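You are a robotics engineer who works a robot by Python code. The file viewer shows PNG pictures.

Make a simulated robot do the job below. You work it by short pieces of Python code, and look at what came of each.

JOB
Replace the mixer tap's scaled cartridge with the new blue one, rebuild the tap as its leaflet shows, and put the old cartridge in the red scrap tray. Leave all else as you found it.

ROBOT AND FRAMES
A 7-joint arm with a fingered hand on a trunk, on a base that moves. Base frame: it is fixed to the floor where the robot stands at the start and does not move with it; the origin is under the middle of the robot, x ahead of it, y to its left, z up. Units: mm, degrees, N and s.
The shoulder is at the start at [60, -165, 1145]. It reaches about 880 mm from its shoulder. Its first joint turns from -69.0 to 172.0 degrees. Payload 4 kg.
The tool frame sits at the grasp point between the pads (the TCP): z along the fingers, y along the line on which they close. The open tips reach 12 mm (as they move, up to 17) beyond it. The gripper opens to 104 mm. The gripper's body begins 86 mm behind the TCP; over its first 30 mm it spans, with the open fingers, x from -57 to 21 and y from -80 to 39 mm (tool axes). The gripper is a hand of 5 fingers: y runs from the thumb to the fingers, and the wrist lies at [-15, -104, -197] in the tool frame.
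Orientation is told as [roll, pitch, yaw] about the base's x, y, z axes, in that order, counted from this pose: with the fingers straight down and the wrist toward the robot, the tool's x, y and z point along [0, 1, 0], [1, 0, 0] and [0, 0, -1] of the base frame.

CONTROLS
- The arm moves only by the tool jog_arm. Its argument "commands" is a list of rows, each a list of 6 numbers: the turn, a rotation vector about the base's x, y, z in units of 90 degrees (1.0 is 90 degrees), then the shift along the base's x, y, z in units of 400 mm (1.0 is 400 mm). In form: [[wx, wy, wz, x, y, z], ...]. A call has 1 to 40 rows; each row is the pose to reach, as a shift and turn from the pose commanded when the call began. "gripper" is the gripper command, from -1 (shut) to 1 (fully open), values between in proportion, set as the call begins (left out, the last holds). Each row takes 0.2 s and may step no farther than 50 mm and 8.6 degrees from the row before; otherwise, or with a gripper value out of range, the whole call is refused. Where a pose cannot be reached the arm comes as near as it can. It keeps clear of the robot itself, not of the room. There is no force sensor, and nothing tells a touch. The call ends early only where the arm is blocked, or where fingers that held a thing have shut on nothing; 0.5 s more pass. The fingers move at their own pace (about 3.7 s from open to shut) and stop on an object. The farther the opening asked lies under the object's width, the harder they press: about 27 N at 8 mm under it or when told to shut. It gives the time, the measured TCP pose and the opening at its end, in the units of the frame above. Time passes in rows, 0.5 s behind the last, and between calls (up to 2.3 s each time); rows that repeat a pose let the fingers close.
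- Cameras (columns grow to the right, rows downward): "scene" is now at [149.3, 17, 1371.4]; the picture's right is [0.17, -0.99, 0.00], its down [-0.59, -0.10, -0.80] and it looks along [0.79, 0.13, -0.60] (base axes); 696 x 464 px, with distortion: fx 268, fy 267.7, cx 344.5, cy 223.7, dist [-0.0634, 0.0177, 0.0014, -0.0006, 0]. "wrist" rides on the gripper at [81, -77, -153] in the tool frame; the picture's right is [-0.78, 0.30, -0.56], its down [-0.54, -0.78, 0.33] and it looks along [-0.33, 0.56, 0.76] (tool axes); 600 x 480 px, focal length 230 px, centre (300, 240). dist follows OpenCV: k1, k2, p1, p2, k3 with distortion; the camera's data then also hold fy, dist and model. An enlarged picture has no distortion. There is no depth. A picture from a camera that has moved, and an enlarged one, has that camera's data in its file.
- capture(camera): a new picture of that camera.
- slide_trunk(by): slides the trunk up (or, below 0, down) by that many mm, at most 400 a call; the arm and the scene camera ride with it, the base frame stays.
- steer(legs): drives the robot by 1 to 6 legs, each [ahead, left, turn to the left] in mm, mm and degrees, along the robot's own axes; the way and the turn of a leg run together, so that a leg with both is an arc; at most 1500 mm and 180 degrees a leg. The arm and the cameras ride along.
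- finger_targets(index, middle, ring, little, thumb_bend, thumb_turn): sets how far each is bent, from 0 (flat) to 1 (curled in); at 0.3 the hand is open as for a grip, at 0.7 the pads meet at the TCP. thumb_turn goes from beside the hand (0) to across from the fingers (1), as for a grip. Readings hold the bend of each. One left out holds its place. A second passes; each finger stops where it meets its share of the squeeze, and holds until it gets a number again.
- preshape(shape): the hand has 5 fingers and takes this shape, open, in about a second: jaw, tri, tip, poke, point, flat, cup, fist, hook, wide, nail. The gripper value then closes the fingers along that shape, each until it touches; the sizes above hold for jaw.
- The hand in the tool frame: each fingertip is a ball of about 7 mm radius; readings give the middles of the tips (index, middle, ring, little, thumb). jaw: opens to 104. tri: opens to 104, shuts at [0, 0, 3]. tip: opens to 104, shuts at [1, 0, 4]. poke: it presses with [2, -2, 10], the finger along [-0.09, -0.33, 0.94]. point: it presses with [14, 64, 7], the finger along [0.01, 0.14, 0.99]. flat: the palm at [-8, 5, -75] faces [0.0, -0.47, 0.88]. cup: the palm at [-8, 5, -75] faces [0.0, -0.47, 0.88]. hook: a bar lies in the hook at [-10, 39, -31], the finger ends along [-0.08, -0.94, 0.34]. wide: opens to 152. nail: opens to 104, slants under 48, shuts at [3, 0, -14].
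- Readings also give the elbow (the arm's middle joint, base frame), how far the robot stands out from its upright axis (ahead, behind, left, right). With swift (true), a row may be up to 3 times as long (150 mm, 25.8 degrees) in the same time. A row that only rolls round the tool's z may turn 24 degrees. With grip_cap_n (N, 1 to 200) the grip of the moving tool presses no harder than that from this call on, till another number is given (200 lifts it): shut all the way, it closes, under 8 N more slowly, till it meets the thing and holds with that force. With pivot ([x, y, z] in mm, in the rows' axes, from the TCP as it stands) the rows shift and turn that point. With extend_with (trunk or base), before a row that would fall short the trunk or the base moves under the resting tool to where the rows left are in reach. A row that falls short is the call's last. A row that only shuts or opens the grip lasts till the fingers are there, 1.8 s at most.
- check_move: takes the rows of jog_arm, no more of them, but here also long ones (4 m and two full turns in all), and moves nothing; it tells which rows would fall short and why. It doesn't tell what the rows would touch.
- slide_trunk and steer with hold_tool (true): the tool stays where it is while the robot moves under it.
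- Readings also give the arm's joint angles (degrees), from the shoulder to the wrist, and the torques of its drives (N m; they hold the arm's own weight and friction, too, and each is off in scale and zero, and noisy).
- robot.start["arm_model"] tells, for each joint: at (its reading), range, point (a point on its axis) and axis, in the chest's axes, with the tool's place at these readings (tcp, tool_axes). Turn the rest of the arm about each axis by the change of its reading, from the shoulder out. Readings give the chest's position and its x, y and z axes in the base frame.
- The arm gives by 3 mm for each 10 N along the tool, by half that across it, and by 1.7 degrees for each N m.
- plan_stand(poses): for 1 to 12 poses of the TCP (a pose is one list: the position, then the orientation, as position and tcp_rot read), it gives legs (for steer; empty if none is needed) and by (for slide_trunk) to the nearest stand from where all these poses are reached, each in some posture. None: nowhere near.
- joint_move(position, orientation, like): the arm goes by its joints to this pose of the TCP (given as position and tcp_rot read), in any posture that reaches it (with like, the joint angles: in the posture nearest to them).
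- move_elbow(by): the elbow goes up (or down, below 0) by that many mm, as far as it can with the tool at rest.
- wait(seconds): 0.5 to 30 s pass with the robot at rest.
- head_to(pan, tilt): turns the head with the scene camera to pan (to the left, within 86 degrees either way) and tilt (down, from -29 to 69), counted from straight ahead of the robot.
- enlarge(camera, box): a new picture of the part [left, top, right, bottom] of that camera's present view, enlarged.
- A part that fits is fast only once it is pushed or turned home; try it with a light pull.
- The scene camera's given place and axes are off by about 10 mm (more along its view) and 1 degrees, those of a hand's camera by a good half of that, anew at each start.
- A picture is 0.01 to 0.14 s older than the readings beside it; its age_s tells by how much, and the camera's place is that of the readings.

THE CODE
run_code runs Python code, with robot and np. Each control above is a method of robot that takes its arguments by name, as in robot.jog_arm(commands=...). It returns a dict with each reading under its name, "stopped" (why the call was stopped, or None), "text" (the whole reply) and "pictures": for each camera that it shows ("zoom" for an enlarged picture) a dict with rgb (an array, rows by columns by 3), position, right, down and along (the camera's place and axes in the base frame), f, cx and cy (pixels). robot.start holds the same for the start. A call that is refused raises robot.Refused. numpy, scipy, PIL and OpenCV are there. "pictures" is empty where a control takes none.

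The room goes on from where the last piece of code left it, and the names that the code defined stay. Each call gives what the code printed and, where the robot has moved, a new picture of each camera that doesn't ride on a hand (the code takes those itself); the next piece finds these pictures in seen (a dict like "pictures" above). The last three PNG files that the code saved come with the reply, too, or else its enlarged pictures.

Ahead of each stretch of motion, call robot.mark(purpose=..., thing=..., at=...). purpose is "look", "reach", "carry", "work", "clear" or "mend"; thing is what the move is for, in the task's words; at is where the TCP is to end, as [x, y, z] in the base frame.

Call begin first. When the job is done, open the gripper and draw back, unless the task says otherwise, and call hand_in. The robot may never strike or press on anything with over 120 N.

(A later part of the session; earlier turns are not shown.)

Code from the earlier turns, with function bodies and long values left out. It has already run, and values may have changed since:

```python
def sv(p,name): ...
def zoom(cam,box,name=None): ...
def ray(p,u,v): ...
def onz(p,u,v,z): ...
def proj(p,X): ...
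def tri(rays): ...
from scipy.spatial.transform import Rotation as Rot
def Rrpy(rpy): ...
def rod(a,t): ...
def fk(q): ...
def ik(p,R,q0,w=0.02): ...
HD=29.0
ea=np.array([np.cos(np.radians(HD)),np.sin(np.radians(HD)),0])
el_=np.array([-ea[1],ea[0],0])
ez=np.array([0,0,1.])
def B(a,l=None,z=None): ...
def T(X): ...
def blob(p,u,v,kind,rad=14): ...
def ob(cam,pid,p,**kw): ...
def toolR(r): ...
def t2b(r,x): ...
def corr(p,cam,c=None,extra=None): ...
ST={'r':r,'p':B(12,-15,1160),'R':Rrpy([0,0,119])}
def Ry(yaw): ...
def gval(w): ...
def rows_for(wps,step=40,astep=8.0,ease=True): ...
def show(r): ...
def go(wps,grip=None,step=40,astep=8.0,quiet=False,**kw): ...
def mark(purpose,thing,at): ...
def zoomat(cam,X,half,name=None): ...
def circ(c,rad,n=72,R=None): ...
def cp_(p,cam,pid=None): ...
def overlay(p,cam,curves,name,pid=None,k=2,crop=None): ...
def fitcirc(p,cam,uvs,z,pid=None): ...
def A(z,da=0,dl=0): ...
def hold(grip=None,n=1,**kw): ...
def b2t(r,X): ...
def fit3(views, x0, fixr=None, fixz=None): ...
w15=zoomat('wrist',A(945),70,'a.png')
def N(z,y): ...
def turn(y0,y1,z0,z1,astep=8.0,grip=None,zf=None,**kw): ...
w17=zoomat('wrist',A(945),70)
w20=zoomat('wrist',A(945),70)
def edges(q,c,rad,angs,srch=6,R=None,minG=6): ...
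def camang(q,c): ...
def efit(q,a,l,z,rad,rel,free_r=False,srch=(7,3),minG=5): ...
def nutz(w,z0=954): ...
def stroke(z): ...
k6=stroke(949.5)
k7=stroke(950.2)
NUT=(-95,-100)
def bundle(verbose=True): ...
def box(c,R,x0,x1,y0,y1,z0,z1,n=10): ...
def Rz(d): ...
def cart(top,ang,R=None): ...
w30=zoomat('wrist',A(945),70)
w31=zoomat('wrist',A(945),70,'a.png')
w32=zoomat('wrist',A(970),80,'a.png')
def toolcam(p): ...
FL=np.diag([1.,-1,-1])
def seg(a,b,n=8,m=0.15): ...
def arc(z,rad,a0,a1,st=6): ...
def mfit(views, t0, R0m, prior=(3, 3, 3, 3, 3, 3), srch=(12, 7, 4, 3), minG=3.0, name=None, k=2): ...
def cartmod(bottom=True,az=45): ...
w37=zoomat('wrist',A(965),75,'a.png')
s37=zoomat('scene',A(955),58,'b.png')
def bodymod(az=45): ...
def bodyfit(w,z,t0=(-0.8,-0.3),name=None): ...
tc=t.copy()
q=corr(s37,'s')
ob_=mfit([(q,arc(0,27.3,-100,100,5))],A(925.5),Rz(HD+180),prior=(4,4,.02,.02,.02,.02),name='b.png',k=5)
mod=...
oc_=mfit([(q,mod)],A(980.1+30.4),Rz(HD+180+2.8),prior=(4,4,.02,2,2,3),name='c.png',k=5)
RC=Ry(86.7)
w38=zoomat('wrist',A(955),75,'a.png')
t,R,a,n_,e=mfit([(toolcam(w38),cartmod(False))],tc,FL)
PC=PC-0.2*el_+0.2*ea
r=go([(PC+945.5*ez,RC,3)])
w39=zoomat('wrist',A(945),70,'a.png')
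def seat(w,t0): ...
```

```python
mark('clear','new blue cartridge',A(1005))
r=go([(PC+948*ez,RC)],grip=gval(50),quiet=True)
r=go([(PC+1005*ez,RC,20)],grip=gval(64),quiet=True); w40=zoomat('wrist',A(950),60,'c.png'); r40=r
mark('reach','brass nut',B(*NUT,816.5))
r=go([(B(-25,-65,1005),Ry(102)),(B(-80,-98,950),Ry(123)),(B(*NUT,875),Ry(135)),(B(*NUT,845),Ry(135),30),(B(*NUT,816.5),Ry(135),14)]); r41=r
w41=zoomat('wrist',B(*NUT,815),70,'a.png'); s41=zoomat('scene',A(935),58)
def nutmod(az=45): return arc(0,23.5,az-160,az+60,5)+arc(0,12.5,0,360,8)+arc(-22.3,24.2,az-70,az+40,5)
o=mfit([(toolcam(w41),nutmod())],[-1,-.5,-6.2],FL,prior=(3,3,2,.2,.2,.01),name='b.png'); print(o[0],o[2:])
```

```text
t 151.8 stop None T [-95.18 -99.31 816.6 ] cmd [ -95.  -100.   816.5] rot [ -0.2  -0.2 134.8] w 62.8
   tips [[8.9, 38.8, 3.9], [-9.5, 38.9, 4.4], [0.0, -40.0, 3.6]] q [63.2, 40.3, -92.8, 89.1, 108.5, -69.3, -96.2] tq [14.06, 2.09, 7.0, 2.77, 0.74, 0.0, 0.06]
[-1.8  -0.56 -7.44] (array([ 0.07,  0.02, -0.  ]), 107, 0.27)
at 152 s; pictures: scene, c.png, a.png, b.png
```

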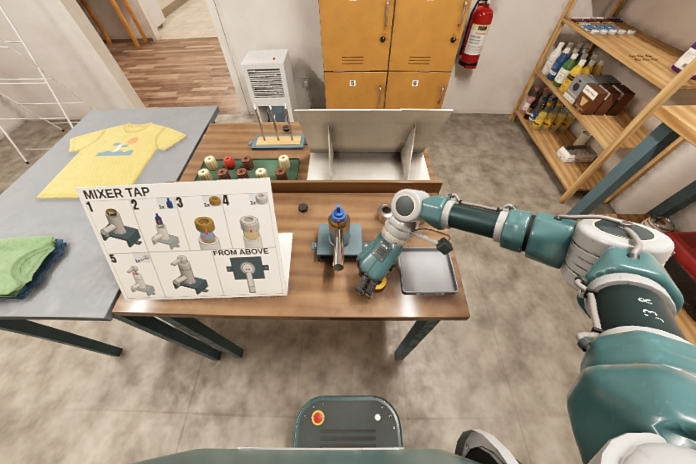

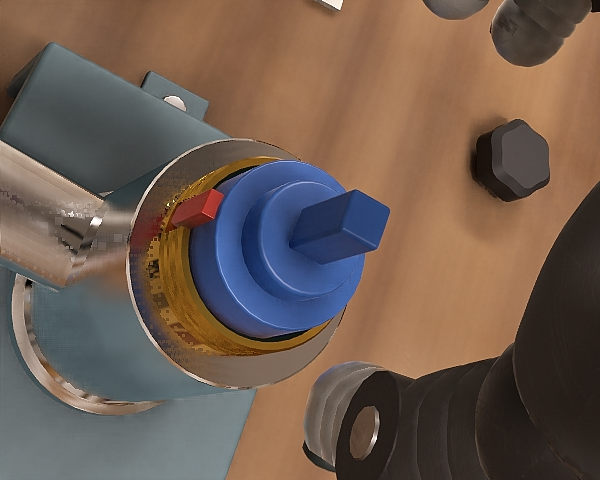

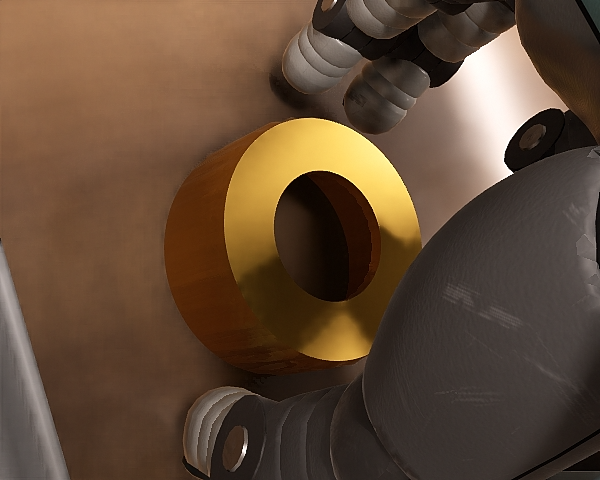

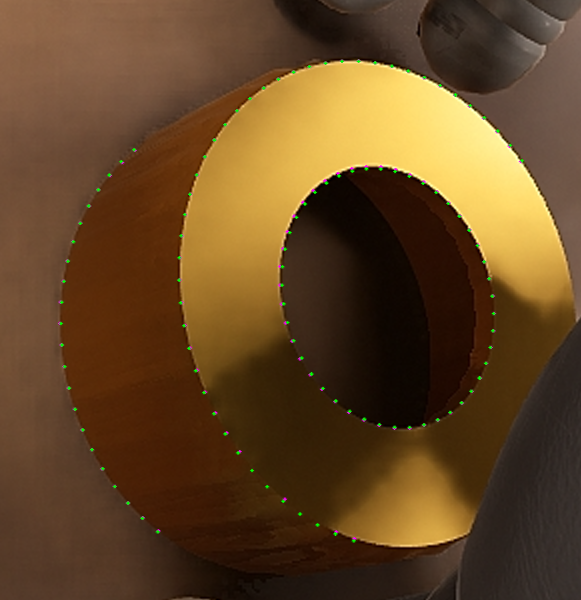

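```python
r=hold(-1); w42=zoomat('wrist',B(*NUT,815),70)
o=mfit([(toolcam(w42),nutmod())],o[0],FL,prior=(3,3,2,3,3,.01)); print(o[0],o[2:]); assert np.abs(o[2]).max()<5
mark('carry','brass nut',A(949))
r=go([(B(*NUT,860),Ry(135),22),(B(-85,-98,945),Ry(142)),(B(-30,-65,1008),Ry(156)),(N(1012,165)-10*ea-12*el_,Ry(165),30),(N(1005,165),Ry(165),10),(N(972,165),Ry(165),11)]); r43=r
w43=zoomat('wrist',A(960),70,'a.png'); s43=zoomat('scene',A(955),58,'b.png')
o=mfit([(toolcam(w43),nutmod())],o[0],FL,prior=(3,3,2,3,3,.01),name='c.png'); print(o[0],o[2:],'bottom',o[0]-22.3*o[1][:,2]); print(bodyfit(w43,971.6)[::3])
```

```text
t 153.5 stop None T [-95.28 -99.48 816.6 ] cmd [ -95.  -100.   816.5] rot [ -0.2  -0.2 134.7] w 37.1
   tips [[10.1, 25.0, 4.1], [-9.1, 27.8, 4.2], [0.2, -27.9, 2.7]] q [63.2, 40.3, -92.8, 89.1, 108.4, -69.3, -96.1] tq [14.2, 1.38, 6.73, 2.92, 0.8, 0.03, 0.05]
[-2.39 -0.06 -7.57] (array([0.39, 0.07, 0.  ]), 104, 0.24)
t 157.2 stop None T [ 22.03  -6.26 972.1 ] cmd [ 21.2  -5.8 972. ] rot [   0.    0. -195.] w 36.4
   tips [[10.1, 25.0, 4.1], [-10.3, 27.8, 3.5], [0.2, -27.9, 2.7]] q [81.4, 11.0, -89.3, 55.8, 115.7, -102.8, -118.0] tq [19.56, -0.34, 6.89, 1.21, 0.78, -0.33, 0.07]
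[-2.56 -0.11 -7.41] (array([ 0.33, -0.04, -0.  ]), 103, 0.24) bottom [-2.57 -0.24 14.89]
(array([-1.8 ,  0.67, 46.1 ]), 37)
at 157 s; pictures: scene, a.png, b.png, c.png
```

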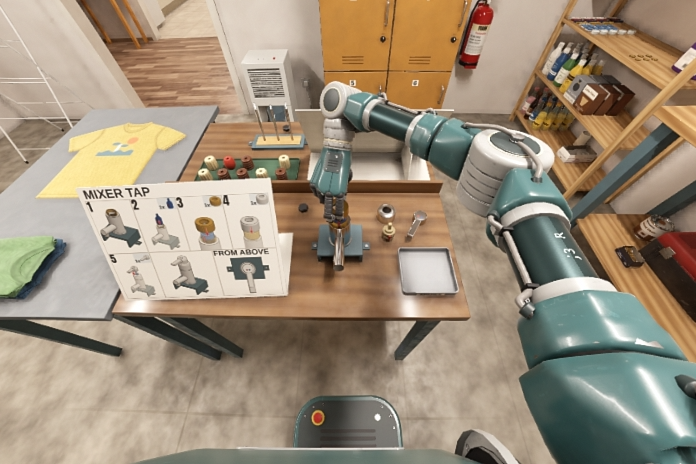

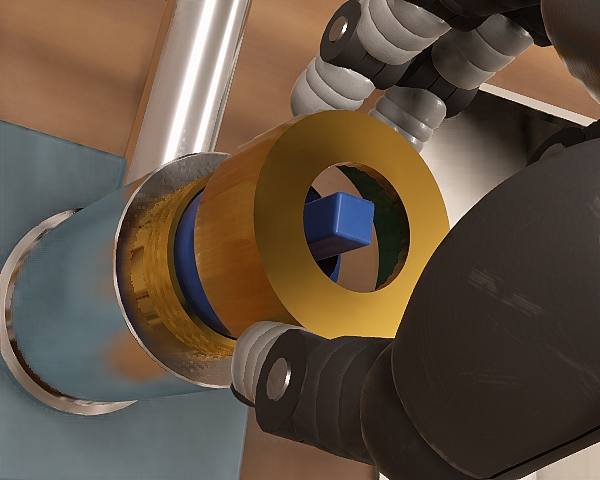

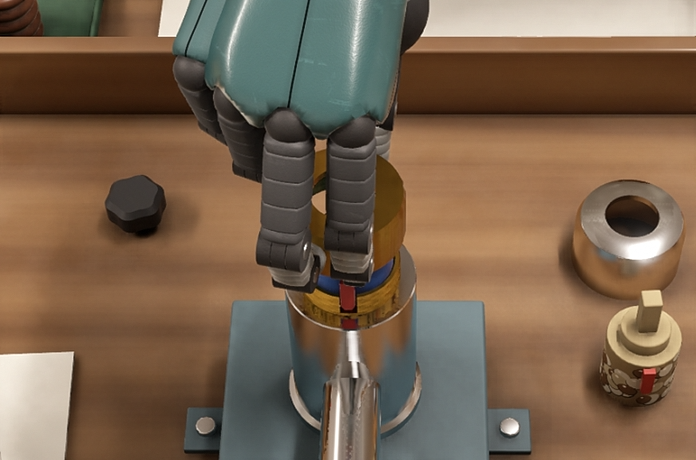

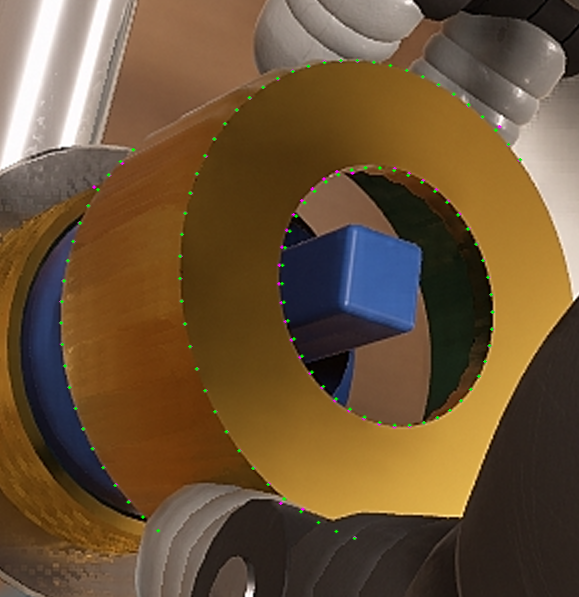

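```python
def nutstate(w,t0=(-1.5,-0.3,-6.5),pr=True):
    q=toolcam(w); o=mfit([(q,nutmod())],t0,FL,prior=(3,3,2,2,2,.01)); t=o[0]
    b=mfit([(q,bodymod())],[t[0],t[1],t[2]+29.5],FL,prior=(4,4,.02,.02,.02,.02),srch=(10,5,3))[0]
    d=b-q['position']; s=(t[:2]-b[:2])@d[:2]/(d[:2]@d[:2]); bb=b+s*d
    if pr: print('   nut',t,o[2][:2],'top z',round(925.5+bb[2]-t[2],2),'side',(bb-t)[:2])
    return 925.5+bb[2]-t[2]
for w in [w15,w17,w20,k6[2],k6[3],k7[2]]: nutstate(w)
PN=N(0,165)+Ry(165)@np.array([0.7,0.75,0])
r=go([(PN+964*ez,Ry(165),4),(PN+947.5*ez,Ry(165),3)]); r44=r
w44=zoomat('wrist',A(945),70,'a.png'); s44=zoomat('scene',A(935),58,'b.png'); nutstate(w44,o[0])
```

```text
nut [-0.7  -0.15 -7.94] [0.51 0.13] top z 952.19 side [0.05 0.06]
   nut [ 1.55  0.28 -7.02] [0.59 0.07] top z 952.84 side [-0. -0.]
   nut [-0.53 -0.21 -5.87] [0.54 0.18] top z 953.24 side [0.14 0.15]
   nut [-0.64 -0.95 -8.11] [0.53 0.15] top z 955.04 side [-0.07 -0.08]
   nut [-0.43 -0.69 -7.74] [0.62 0.36] top z 955.72 side [-0.08 -0.08]
   nut [-1.48 -1.14 -7.93] [0.21 0.19] top z 955.71 side [0.18 0.2 ]
t 159.2 stop None T [ 20.03  -5.73 952.2 ] cmd [ 20.3   -6.28 947.5 ] rot [  -0.1    0.  -195. ] w 36.4
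   tips [[10.1, 25.0, 4.1], [-9.3, 28.3, 4.0], [0.2, -27.9, 2.7]] q [79.5, 10.2, -89.5, 54.1, 114.2, -101.8, -119.4] tq [15.49, -1.64, 4.51, 0.61, 0.19, 0.26, -0.15]
   nut [-3.13 -0.19 -7.97] [0.57 4.7 ] top z 955.57 side [-0.17 -0.19]
at 159 s; pictures: scene, a.png, b.png
```

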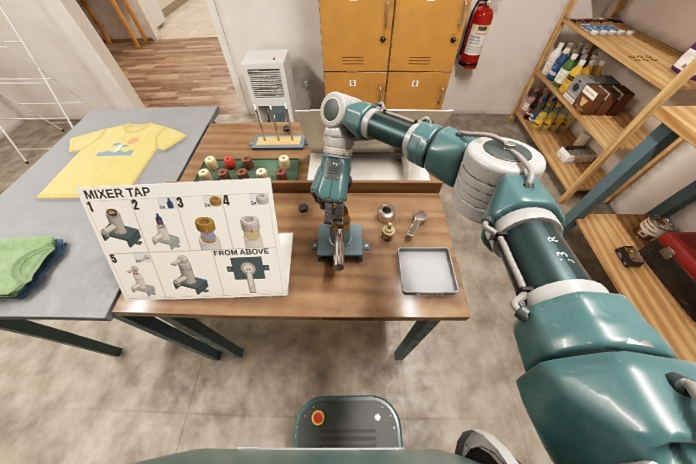

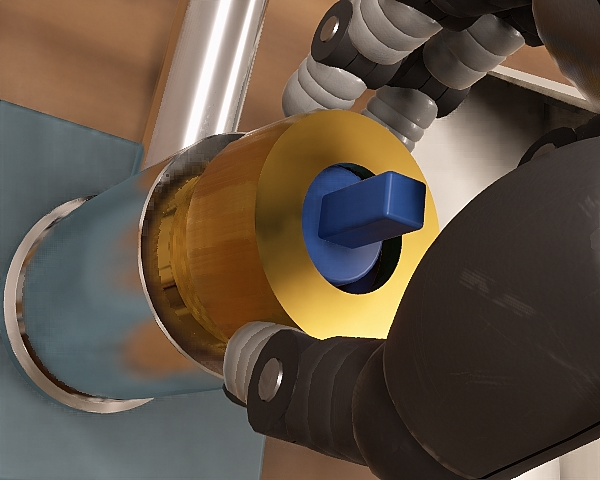

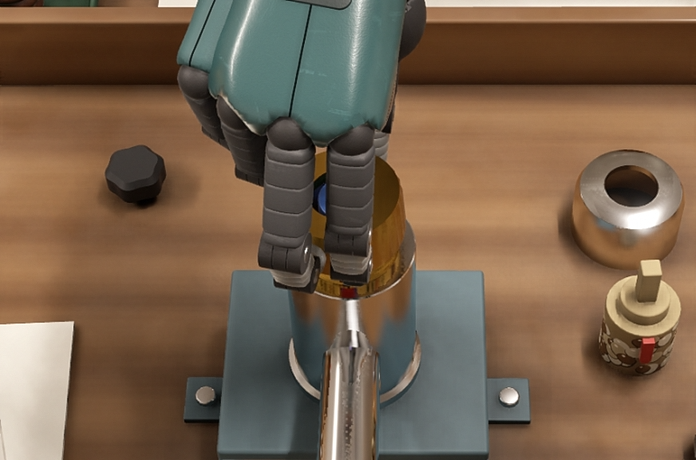

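```python
q=toolcam(w44)
o=mfit([(q,nutmod())],[-3.1,-.2,-8],Rot.from_rotvec(np.radians([0.5,4.7,0])).as_matrix()@FL,prior=(3,3,2,5,5,.01),name='a.png',k=3); print(o[0],o[2:],'bottom',o[0]-22.3*o[1][:,2])
stemtop=seg((4.4,-4.4,-18),(4.4,-4.4,0))+seg((-4.4,4.4,-18),(-4.4,4.4,0))+seg((4.4,-4.4,-.1),(-4.4,-4.4,-.1),5)+seg((-4.4,-4.4,-.1),(-4.4,4.4,-.1),5)
def tapmod(rot): 
    Rr=Rz(rot); return [(Rr@p+[0,0,53.2],Rr@t) for p,t in stemtop]+bodymod()+arc(-81.3,30,45-80,45+50,5)
o2=mfit([(q,tapmod(15))],[-1.5,-.2,26.5],FL,prior=(3,3,3,.3,.3,3),name='b.png'); print(o2[0],o2[2:])
print(bodyfit(w44,952,(-1.5,0))[0])
o3=mfit([(toolcam(w43),tapmod(15)[16:])],[-1.5,.5,46.5],FL,prior=(3,3,3,.3,.3,3),name='c.png'); print(o3[0],o3[2:])
o4=mfit([(toolcam(k6[3]),tapmod(15))],[-.5,-.7,23],FL,prior=(3,3,3,.3,.3,3)); print(o4[0],o4[2:])
o4=mfit([(toolcam(k7[3]),tapmod(15))],[-.5,-.7,28],FL,prior=(3,3,3,.3,.3,3)); print(o4[0],o4[2:]); nutstate(k7[3])
```

```text
[-3.13 -0.2  -7.97] (array([-0.02,  0.15,  0.  ]), 96, 0.33) bottom [-1.24 -0.39 14.24]
[-1.11  0.31 27.02] (array([ 0.17,  0.01, -1.02]), 86, 0.37)
[-1.18 -0.01 26.5 ]
[-1.71  0.73 46.14] (array([ 0.12,  0.07, -0.75]), 61, 0.17)
[-1.15 -0.07 24.99] (array([ 0.06,  0.4 , -1.52]), 84, 0.3)
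[-0.71  0.94 28.61] (array([ 0.15,  0.15, -2.25]), 87, 0.34)
   nut [-1.24 -0.91 -7.81] [0.42 0.69] top z 953.85 side [-0.02 -0.02]
at 159 s; pictures: a.png, b.png, c.png
```

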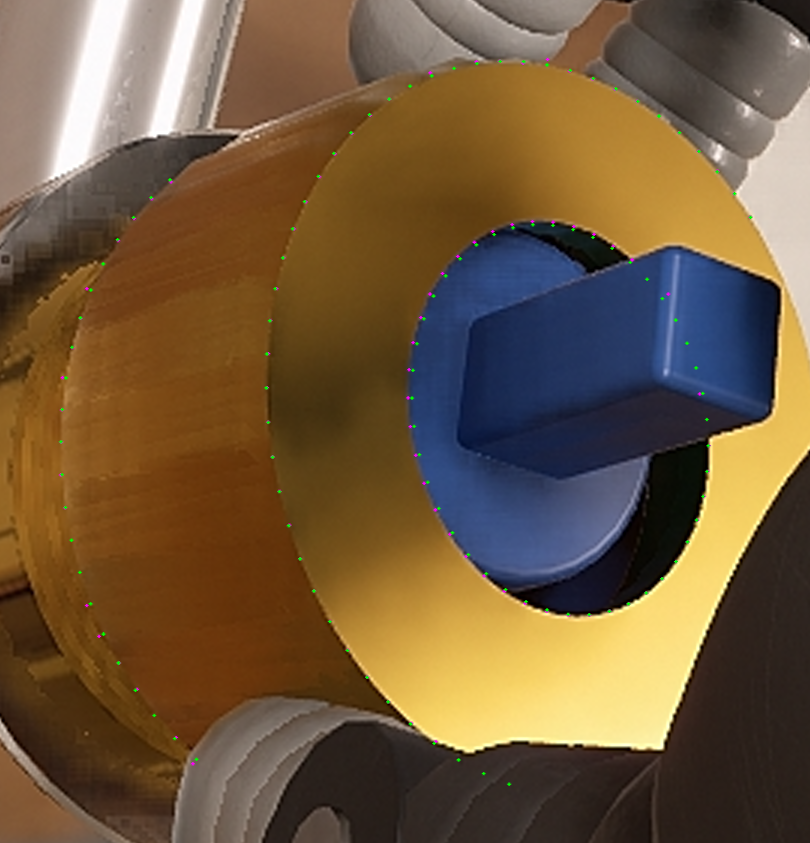

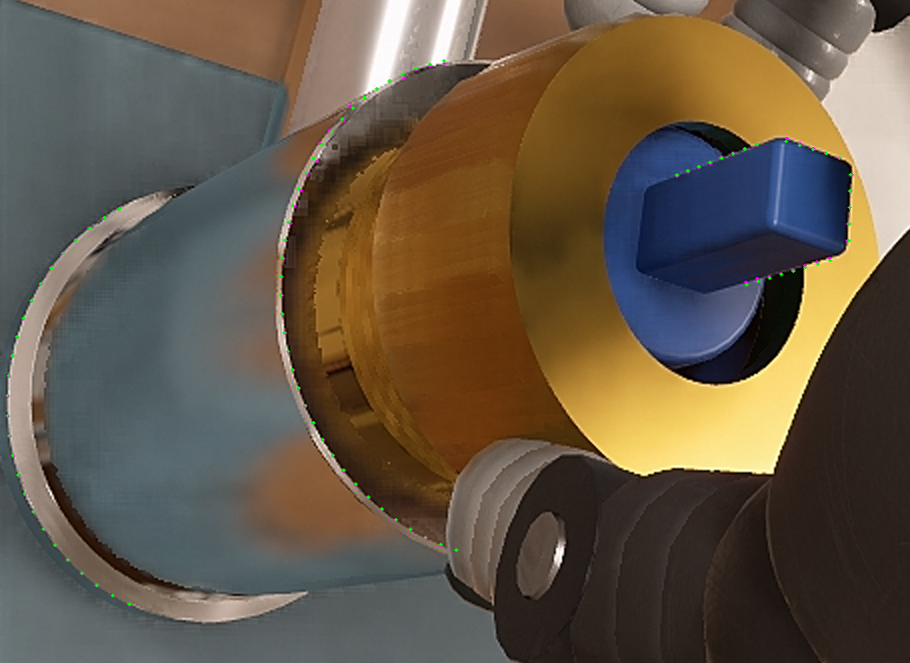

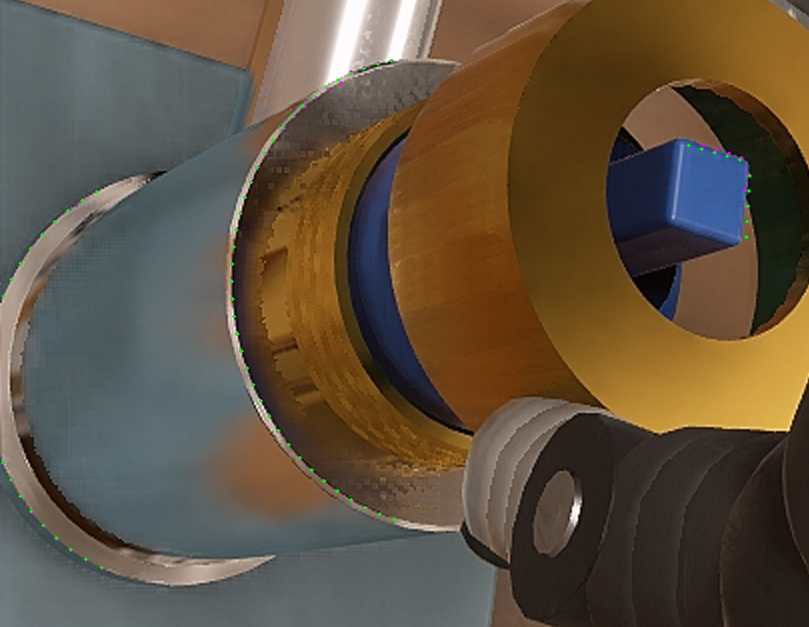

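```python
mark('mend','brass nut',A(949))
Rt=Ry(165); piv=np.array([-1.24,-0.39,14.24])
Rn=Rt@Rot.from_rotvec(np.radians([0,-4.6,0])).as_matrix()
P2=PN+953.2*ez+Rt@(piv+[0,0.4,0])-Rn@piv
r=go([(PN+953.2*ez,Rt,6),(P2,Rn)],astep=2.5); r45=r
w45=zoomat('wrist',A(945),70,'a.png'); s45=zoomat('scene',A(935),58,'b.png')
def relnut(w,tn,Rn0,yaw,Rcmd,zt,name=None):
    q=toolcam(w)
    o=mfit([(q,nutmod())],tn,Rn0,prior=(3,3,2,5,5,.01))
    Rb=Rcmd.T@Ry(yaw)@FL
    o2=mfit([(q,tapmod(((90-yaw)+45)%90-45))],o[0]-(zt-925.5)*Rb[:,2],Rb,prior=(3,3,3,.3,.3,3),name=name,srch=(16,10,6,4,3))
    f=lambda X: FL@(o2[1].T@(X-o2[0]))
    top=f(o[0]); bot=f(o[0]-22.3*o[1][:,2])
    print('   nut in tool',o[0],'| top rel',top[:2],'z',round(925.5-top[2],2),'bottom rel',bot[:2],o[3:],o2[3:])
    return o,o2,925.5-top[2]
o,o2,_=relnut(w45,o[0],o[1],165,Rn,961,'c.png')
```

```text
t 160.2 stop None T [ 18.96  -7.88 954.6 ] cmd [ 19.62  -7.27 953.05] rot [  -4.4   -0.1 -194.7] w 36.2
   tips [[10.1, 25.0, 4.1], [-9.3, 28.3, 4.0], [0.2, -27.9, 2.7]] q [78.7, 13.7, -87.5, 58.7, 114.5, -99.4, -120.4] tq [18.58, -0.8, 7.04, 1.67, 0.85, -0.2, 0.07]
   nut in tool [-2.73 -0.12 -7.4 ] | top rel [ 1.68 -0.19] z 962.28 bottom rel [ 0.31 -0.28] (98, 0.24) (78, 0.49)
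at 160 s; pictures: scene, a.png, b.png, c.png
```

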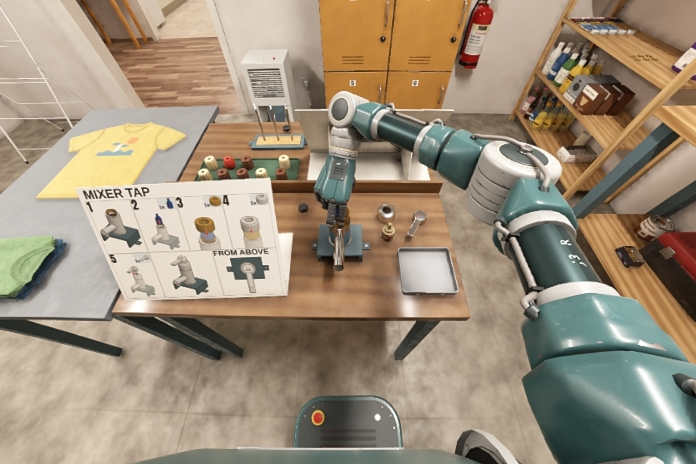

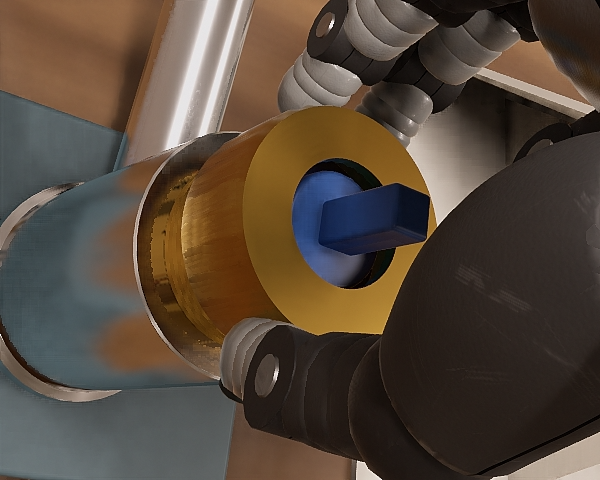

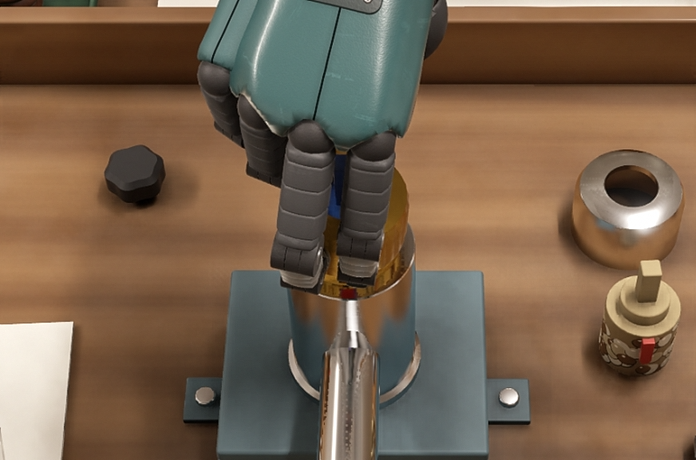

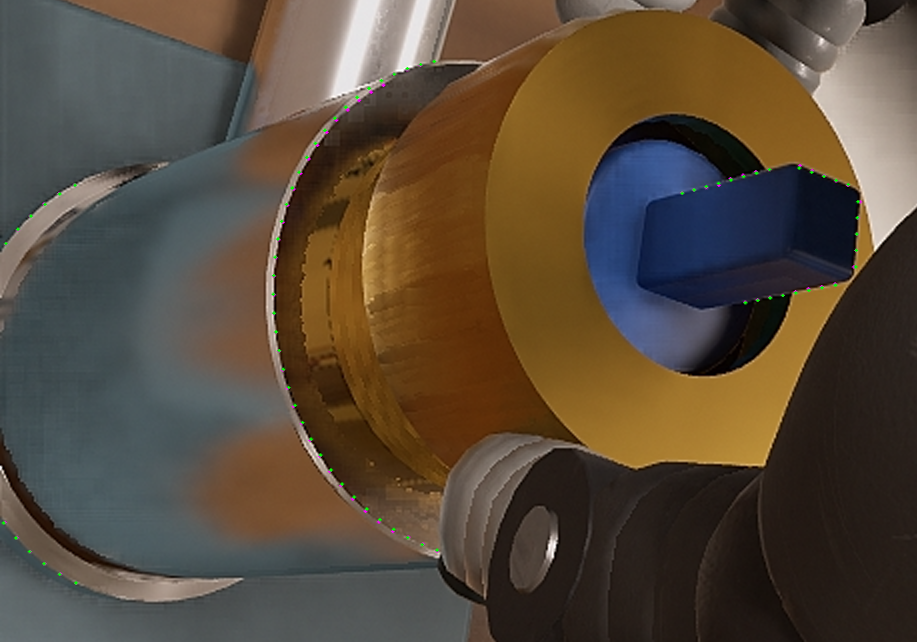

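```python
piv=o[0]-22.3*o[1][:,2]
Rn2=Rn@Rot.from_rotvec(np.radians([0,3.8,0])).as_matrix()
P3=P2+Rn@(piv+[-0.1,0.25,0])-Rn2@piv
r=go([(P3,Rn2)],astep=2.0); r46=r
w46=zoomat('wrist',A(945),70,'a.png')
o,o2,_=relnut(w46,o[0],o[1],165,Rn2,962,'c.png')
```

```text
t 161.3 stop None T [ 20.73  -7.15 953.7 ] cmd [ 19.65  -6.17 953.27] rot [  -1.     0.1 -194.8] w 35.5
   tips [[10.1, 25.0, 4.1], [-8.2, 28.1, 3.7], [-1.4, -28.1, 2.9]] q [79.2, 11.3, -88.5, 56.0, 113.9, -101.4, -119.0] tq [18.67, -1.07, 6.48, 1.11, 0.76, -0.38, 0.05]
   nut in tool [-3.09  0.19 -7.21] | top rel [-1.16  0.13] z 961.81 bottom rel [-1.   -0.14] (101, 0.28) (83, 0.34)
at 161 s; pictures: scene, a.png, c.png
```

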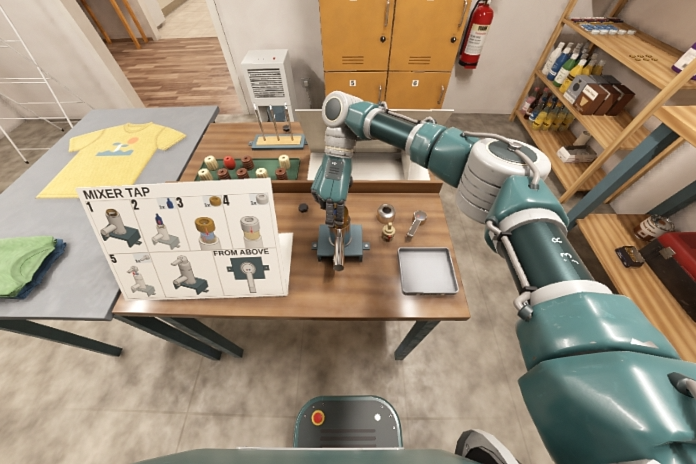

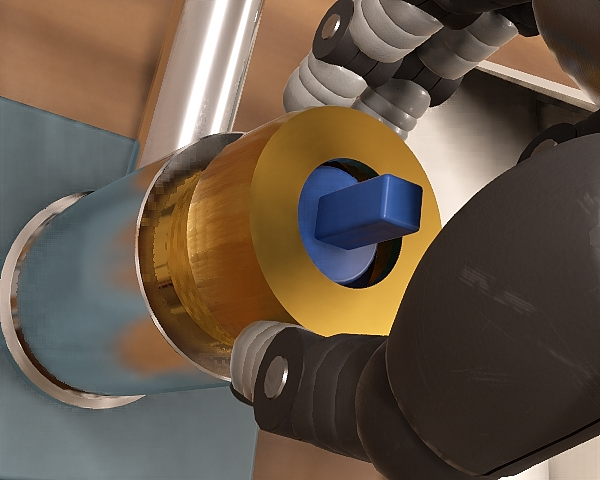

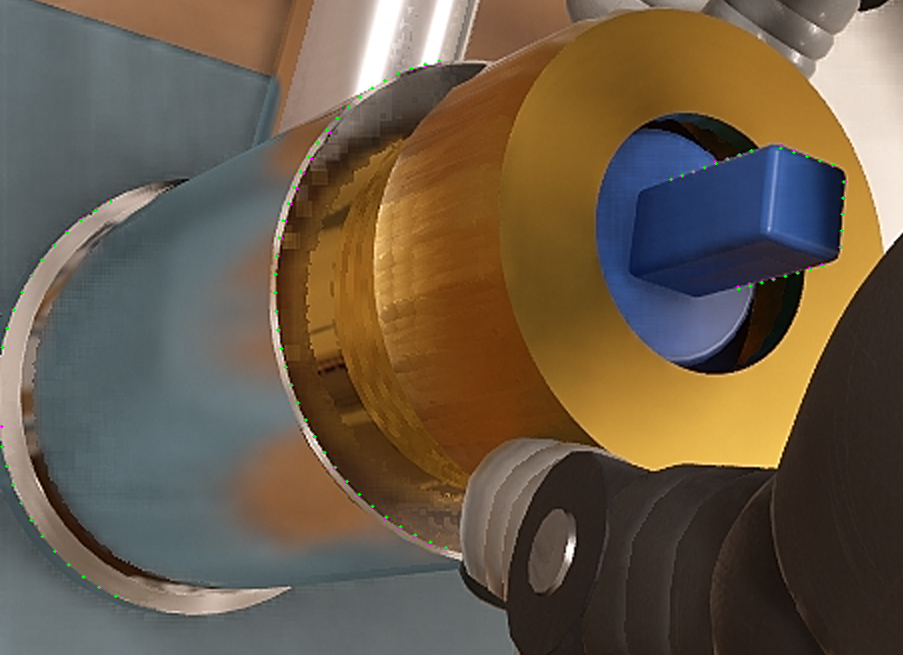

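```python
for w,z in [(w17,953),(w20,953.5),(k6[3],956.4),(k7[3],961)]: relnut(w,(-.5,-.3,-7),FL,165,Ry(165),z)
P4=P3+Ry(165)@np.array([1.25,-0.1,0])
r=go([(P4,Rn2),(P4-5.8*ez,Rn2,2)]); r47=r
w47=zoomat('wrist',A(945),70,'a.png'); s47=zoomat('scene',A(935),58,'b.png')
o,o2,_=relnut(w47,o[0],o[1],165,Rn2,958,'c.png')
```

```text
nut in tool [ 1.6   0.21 -7.16] | top rel [ 0.82 -0.58] z 954.13 bottom rel [ 0.82 -0.87] (96, 0.25) (73, 0.36)
   nut in tool [-0.52 -0.2  -5.87] | top rel [ 1.09 -0.84] z 955.47 bottom rel [ 1.05 -1.1 ] (94, 0.24) (85, 0.27)
   nut in tool [-0.41 -0.71 -7.78] | top rel [ 0.97 -0.63] z 958.24 bottom rel [ 0.97 -0.86] (97, 0.25) (85, 0.28)
   nut in tool [-1.22 -0.94 -7.86] | top rel [-0.33 -1.99] z 961.97 bottom rel [-0.12 -2.09] (99, 0.26) (86, 0.35)
t 162.4 stop None T [ 20.36  -7.62 949.8 ] cmd [ 19.43  -7.4  947.47] rot [  -1.1    0.  -194.9] w 35.0
   tips [[8.6, 26.9, 4.2], [-7.2, 27.3, 3.4], [-0.3, -28.8, 2.8]] q [78.9, 11.3, -88.5, 55.7, 113.5, -101.2, -119.5] tq [15.16, -1.43, 4.69, 1.24, 0.52, -0.4, 0.0]
   nut in tool [-2.52 -0.52 -7.57] | top rel [ 0.64 -1.2 ] z 958.24 bottom rel [ 0.75 -1.3 ] (93, 0.28) (71, 0.48)
at 162 s; pictures: scene, a.png, b.png, c.png
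```

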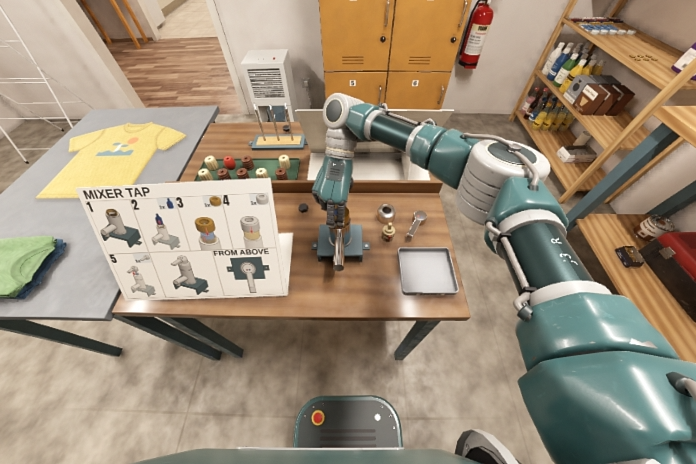

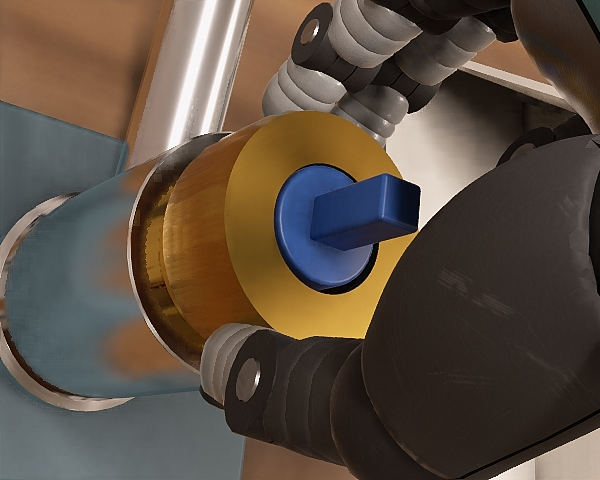

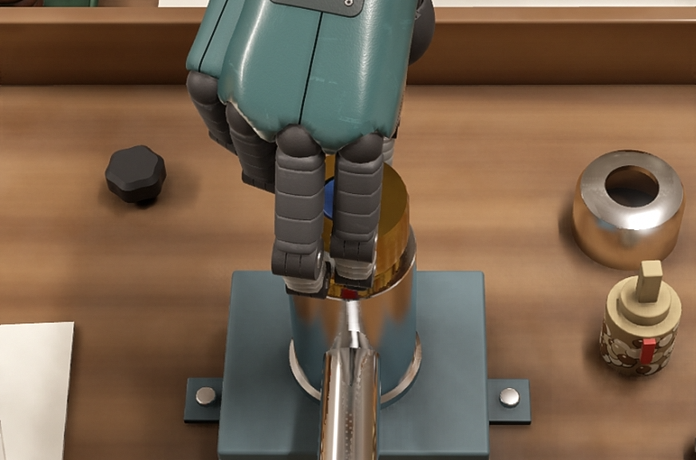

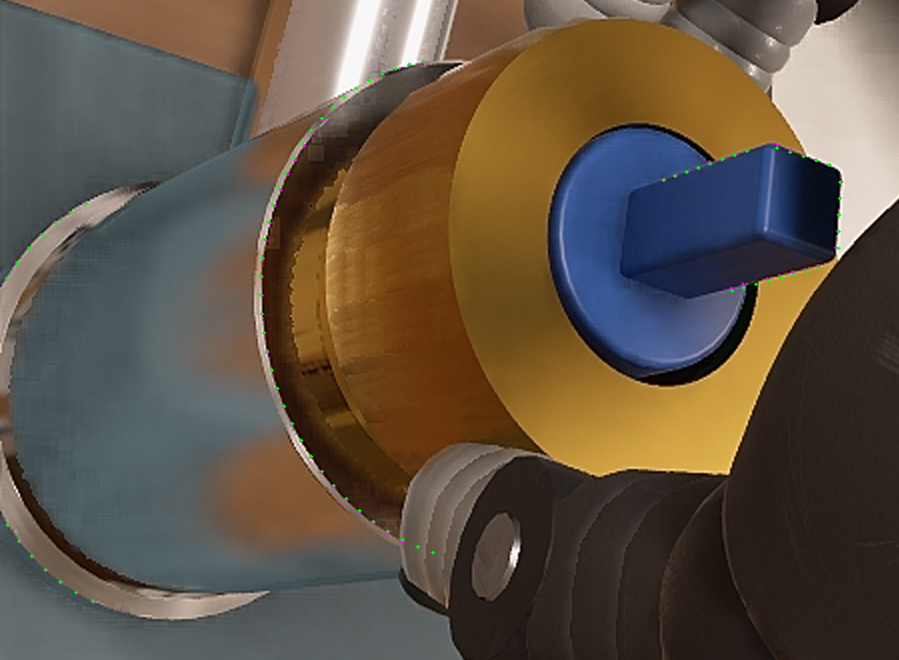

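```python
mark('work','brass nut',A(945))
off=np.array([-2.8,0,0]); c0=ST['p']+ST['R']@off; c1=A(946.8); n=23; wps=[]
for k in range(1,n+1):
    s=k/n; R_=Ry(165-180*s)@Rot.from_rotvec(np.radians([0,-0.8*(1-s),0])).as_matrix(); wps.append((c0+(c1-c0)*s-R_@off,R_))
r=go(wps); r48=r
w48=zoomat('wrist',A(945),70,'a.png'); nutz(w47,956.4); nutz(w48,956)
```

```text
t 167.4 stop None T [ 22.12  -1.97 948.4 ] cmd [ 22.42  -2.4  946.8 ] rot [  0.1  -0.3 -14.5] w 35.3
   tips [[8.5, 26.1, 4.2], [-8.9, 27.3, 4.0], [-0.3, -28.8, 2.8]] q [74.8, 24.0, -91.5, 106.6, 37.4, -91.9, 98.2] tq [13.49, 0.61, 5.59, 1.35, 0.03, -0.28, 0.0]
   nut top z 956.05 side 0.0 (array([21.69, -5.97, 27.3 ]), 35, 0.06) (array([21.82, -6.22, 23.5 ]), 46, 0.04)
   nut top z 955.55 side -0.14 (array([21.67, -6.52, 27.3 ]), 34, 0.06) (array([21.62, -6.16, 23.5 ]), 51, 0.05)
at 167 s; pictures: scene, a.png
```

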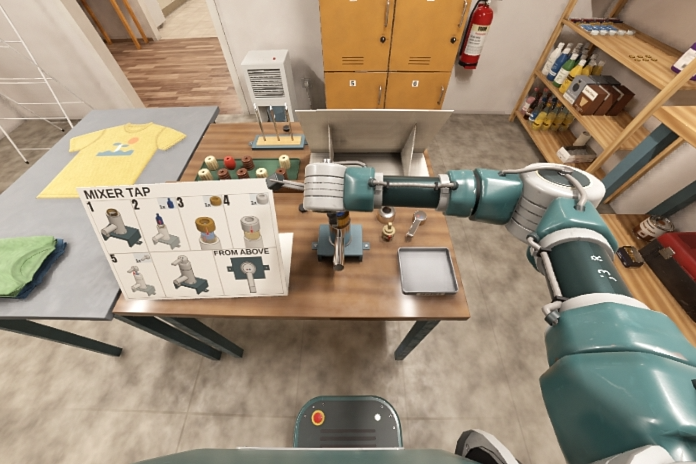

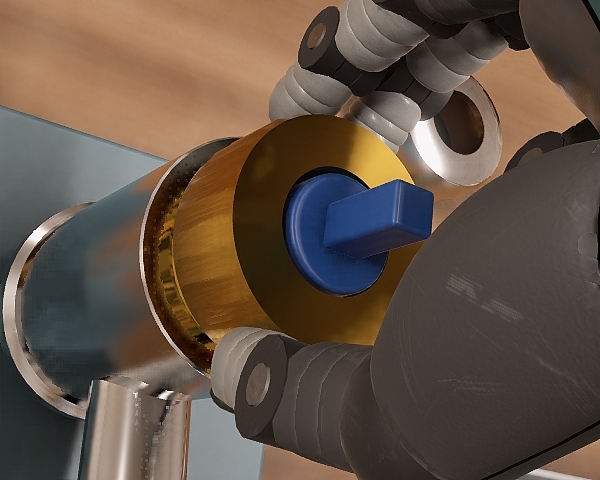

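```python
OFF=np.array([-1.2,-0.3,0])
def stroke_in(z,yend=-15,astep=8):
    go([(N(z,-15),Ry(-15))],grip=gval(62),quiet=True)
    turn(-15,165,z,z,astep=15,quiet=True)
    ra=hold(-1); wa=zoomat('wrist',A(945),70,'a.png'); za=nutz(wa,z+6.5)
    rb=turn(165,yend,z,z-1.2*(165-yend)/180,astep=astep)
    wb=zoomat('wrist',A(945),70,'b.png'); zb=nutz(wb,z+5.8)
    return ra,rb,wa,wb,za,zb
j2=stroke_in(949)
if j2[5]<j2[4]-0.3: j3=stroke_in(948.3)
```

```text
t 172.8 stop None T [ 21.55  -6.91 948.6 ] cmd [ 21.1   -6.18 949.  ] rot [   0.1   -0.1 -195. ] w 36.9
   tips [[9.4, 25.7, 3.7], [-7.9, 28.7, 4.2], [0.1, -27.8, 2.5]] q [80.0, 10.2, -91.2, 54.0, 115.4, -101.0, -119.7] tq [19.07, -0.92, 6.3, 1.5, 0.93, -0.21, 0.06]
   nut top z 955.51 side -0.15 (array([21.41, -5.36, 27.3 ]), 36, 0.05) (array([21.28, -5.42, 23.5 ]), 52, 0.04)
t 178.0 stop None T [ 21.35  -3.15 947.7 ] cmd [ 22.3   -4.02 947.8 ] rot [  0.3   0.  -15.2] w 36.1
   tips [[9.4, 25.7, 3.7], [-7.9, 28.7, 4.2], [0.1, -27.8, 2.5]] q [77.8, 24.1, -95.0, 106.8, 39.7, -90.2, 101.2] tq [15.46, 1.25, 6.71, 0.49, -0.76, -1.17, -0.06]
   nut top z 954.87 side -0.19 (array([22.51, -6.61, 27.3 ]), 36, 0.05) (array([22.71, -6.56, 23.5 ]), 52, 0.03)
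t 184.2 stop None T [ 21.3   -5.52 947.  ] cmd [ 21.1   -6.18 948.3 ] rot [   0.1   -0.1 -195.3] w 36.6
   tips [[9.2, 26.5, 3.7], [-7.5, 28.0, 4.2], [0.4, -27.5, 3.0]] q [82.1, 10.1, -96.0, 54.0, 119.6, -98.8, -120.6] tq [19.34, -0.32, 6.37, 0.72, 0.74, -0.35, 0.04]
   nut top z 954.57 side -0.1 (array([21.44, -5.3 , 27.3 ]), 35, 0.07) (array([21.43, -5.5 , 23.5 ]), 53, 0.05)
t 189.3 stop None T [ 22.36  -3.59 946.7 ] cmd [ 22.3   -4.02 947.1 ] rot [  0.2   0.1 -14.9] w 35.3
   tips [[9.4, 26.3, 4.4], [-8.0, 27.4, 3.6], [0.9, -28.4, 2.4]] q [84.9, 23.0, -103.3, 106.5, 44.4, -85.3, 106.1] tq [15.17, -0.03, 7.0, 0.56, -0.59, -0.49, 0.07]
   nut top z 954.05 side -0.17 (array([22.25, -6.86, 27.3 ]), 34, 0.06) (array([22.39, -6.74, 23.5 ]), 53, 0.04)
at 189 s; pictures: scene, a.png, b.png
```

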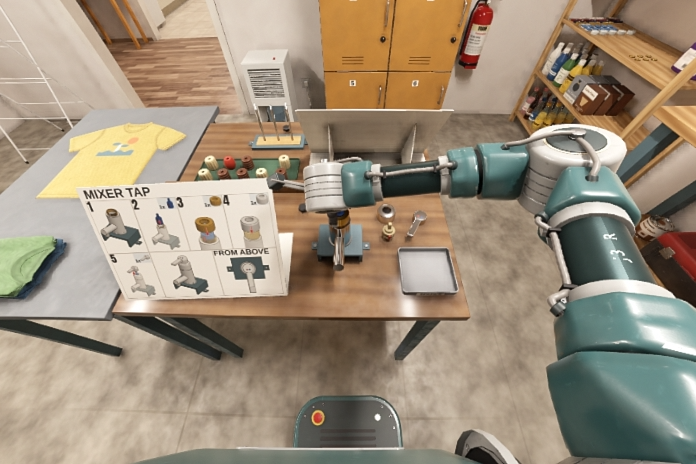

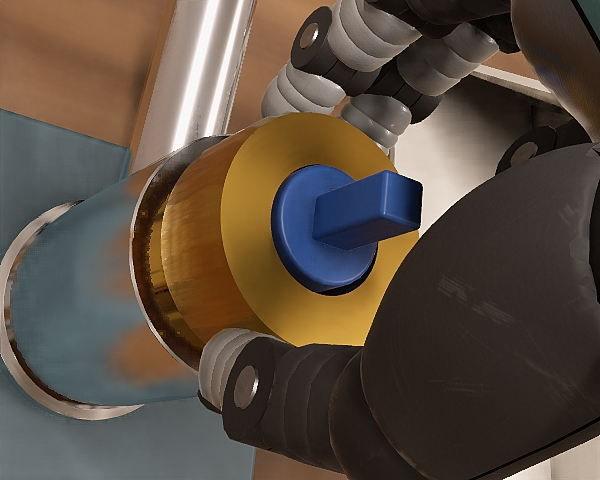

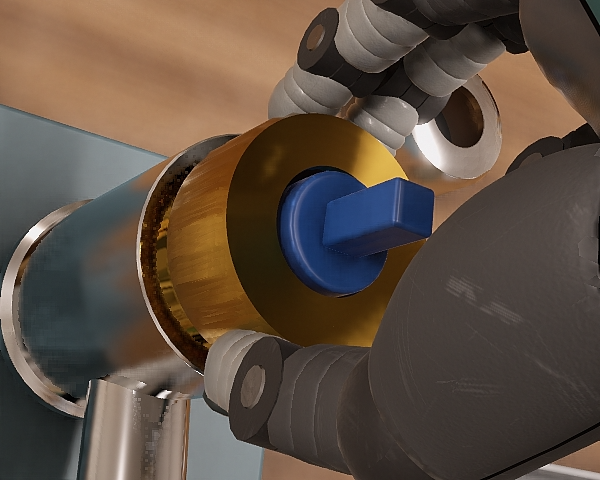

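```python
j4=stroke_in(947.6)
if j4[5]<j4[4]-0.2: j5=stroke_in(946.9)
```

```text
t 196.0 stop None T [ 21.29  -6.77 946.6 ] cmd [ 21.1   -6.18 947.6 ] rot [  -0.1    0.  -195.1] w 37.2
   tips [[9.3, 25.1, 3.2], [-9.7, 26.7, 4.4], [0.0, -28.9, 3.7]] q [82.8, 10.1, -97.8, 54.2, 121.0, -97.8, -121.4] tq [20.0, -0.91, 6.61, 0.13, 0.73, -0.1, 0.0]
   nut top z 954.18 side -0.13 (array([20.76, -5.18, 27.3 ]), 34, 0.05) (array([20.61, -5.19, 23.5 ]), 52, 0.05)
t 201.0 stop None T [ 22.34  -4.04 946.2 ] cmd [ 22.3   -4.02 946.4 ] rot [  0.4   0.  -15.3] w 35.6
   tips [[9.3, 25.1, 3.2], [-7.2, 27.2, 3.8], [1.0, -29.2, 2.9]] q [89.5, 21.9, -108.5, 106.8, 47.1, -82.1, 109.6] tq [15.51, -0.07, 7.06, 0.05, -0.58, -0.57, 0.01]
   nut top z 953.38 side -0.11 (array([21.32, -6.75, 27.3 ]), 34, 0.06) (array([21.41, -6.68, 23.5 ]), 51, 0.0)
t 207.6 stop None T [ 21.98  -7.38 945.5 ] cmd [ 21.1   -6.18 946.9 ] rot [  -0.1    0.1 -195. ] w 37.0
   tips [[9.5, 25.9, 4.6], [-10.5, 26.3, 4.3], [-0.5, -28.9, 3.2]] q [83.4, 10.0, -99.1, 54.3, 122.0, -97.4, -121.6] tq [19.64, -1.64, 6.82, -0.07, 0.87, -0.14, -0.03]
   nut top z 953.24 side -0.18 (array([21.46, -3.92, 27.3 ]), 33, 0.06) (array([21.36, -4.11, 23.5 ]), 51, 0.04)
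t 212.6 stop None T [ 22.03  -3.98 945.7 ] cmd [ 22.3   -4.02 945.7 ] rot [  0.1  -0.2 -15. ] w 35.6
   tips [[9.5, 25.9, 4.6], [-7.9, 27.4, 3.9], [-0.5, -28.9, 3.2]] q [89.0, 21.7, -108.7, 106.4, 46.5, -82.1, 109.5] tq [15.57, 0.88, 6.85, -0.04, -0.66, -0.7, -0.02]
   nut top z 952.64 side -0.13 (array([22.63, -5.1 , 27.3 ]), 34, 0.05) (array([22.72, -5.  , 23.5 ]), 53, 0.01)
at 213 s; pictures: scene, a.png, b.png
```

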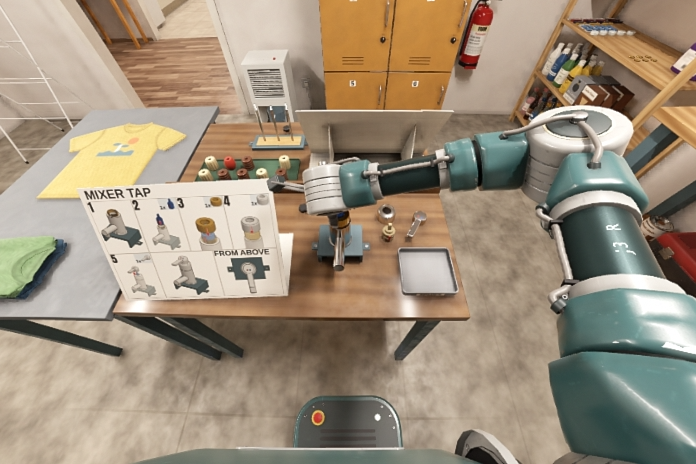

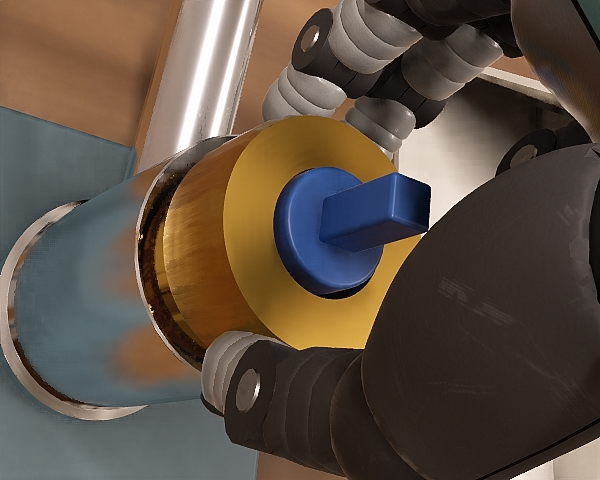

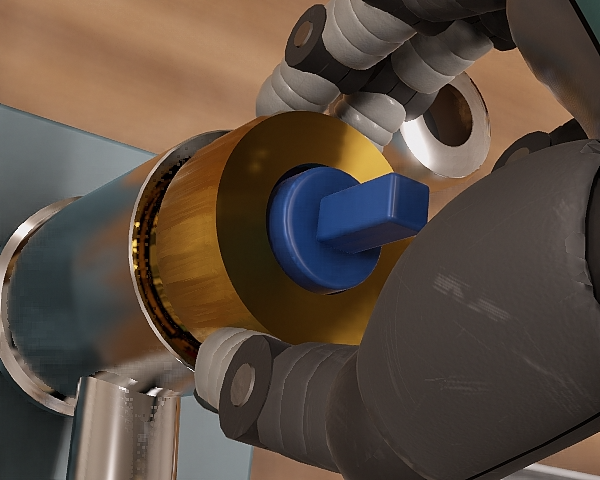

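```python
z=946.2
j6=stroke_in(z,yend=45)
y=45
def tight(r,y): 
    lag=(r['tcp_rot'][2]-HD-y+180)%360-180; return lag>0.9 or abs(r['joint torques'][6])>0.45
r=j6[1]
while not tight(r,y) and y>-15:
    r=turn(y,y-20,ST['p'][2],ST['p'][2]-0.08,astep=7); y-=20
w49=zoomat('wrist',A(945),70,'b.png'); nutz(w49,952.2); print(y)
```

```text
t 219.7 stop None T [ 20.96  -6.13 946.  ] cmd [ 21.1   -6.18 946.2 ] rot [   0.     0.  -195.1] w 36.9
   tips [[8.4, 27.1, 4.0], [-9.7, 28.1, 4.3], [0.5, -28.2, 3.2]] q [82.8, 9.9, -97.9, 54.0, 121.0, -97.9, -121.4] tq [18.89, -1.53, 6.69, 0.57, 1.06, -0.27, 0.01]
   nut top z 952.61 side -0.16 (array([20.54, -6.02, 27.3 ]), 32, 0.05) (array([20.43, -6.16, 23.5 ]), 48, 0.04)
t 223.1 stop None T [ 20.36  -4.31 945.8 ] cmd [ 21.06  -4.04 945.4 ] rot [ 0.2 -0.2 45.1] w 35.0
   tips [[9.7, 26.1, 3.6], [-7.6, 26.9, 4.5], [1.4, -29.8, 2.9]] q [97.6, 33.0, -119.0, 105.7, 61.0, -33.5, 45.8] tq [15.23, -0.71, 7.92, 0.36, -0.28, 0.44, 0.11]
   nut top z 952.01 side -0.24 (array([22.56, -4.95, 27.3 ]), 34, 0.09) (array([22.57, -4.71, 23.5 ]), 54, 0.03)
t 224.1 stop None T [ 20.73  -4.06 945.8 ] cmd [ 21.46  -3.89 945.32] rot [ 0.2 -0.1 25.1] w 35.0
   tips [[8.9, 26.3, 3.5], [-7.6, 26.9, 4.5], [1.4, -29.8, 2.9]] q [93.4, 31.6, -113.5, 109.3, 47.0, -50.8, 73.0] tq [15.91, -1.2, 8.91, 0.7, -0.71, 0.65, 0.12]
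t 225.0 stop None T [ 20.91  -4.16 945.7 ] cmd [ 21.89  -3.88 945.24] rot [ 0.4 -0.3  4.7] w 35.0
   tips [[8.9, 26.3, 3.5], [-7.6, 26.9, 4.5], [1.4, -29.8, 2.9]] q [90.8, 27.4, -110.8, 109.7, 43.6, -67.5, 93.3] tq [16.03, -1.29, 8.64, 0.72, -0.82, 0.14, 0.13]
t 226.0 stop None T [ 22.65  -4.1  946.  ] cmd [ 22.3   -4.02 945.16] rot [  0.4  -0.2 -14.8] w 35.0
   tips [[8.9, 26.3, 3.5], [-7.6, 26.9, 4.5], [1.4, -29.8, 2.9]] q [88.8, 22.0, -108.2, 106.8, 46.3, -82.3, 109.2] tq [15.84, -1.25, 8.15, 0.37, -0.76, -0.07, 0.13]
   nut top z 951.85 side -0.01 (array([21.78, -6.46, 27.3 ]), 33, 0.05) (array([21.66, -6.22, 23.5 ]), 53, 0.02)
-15
at 226 s; pictures: scene, a.png, b.png
```

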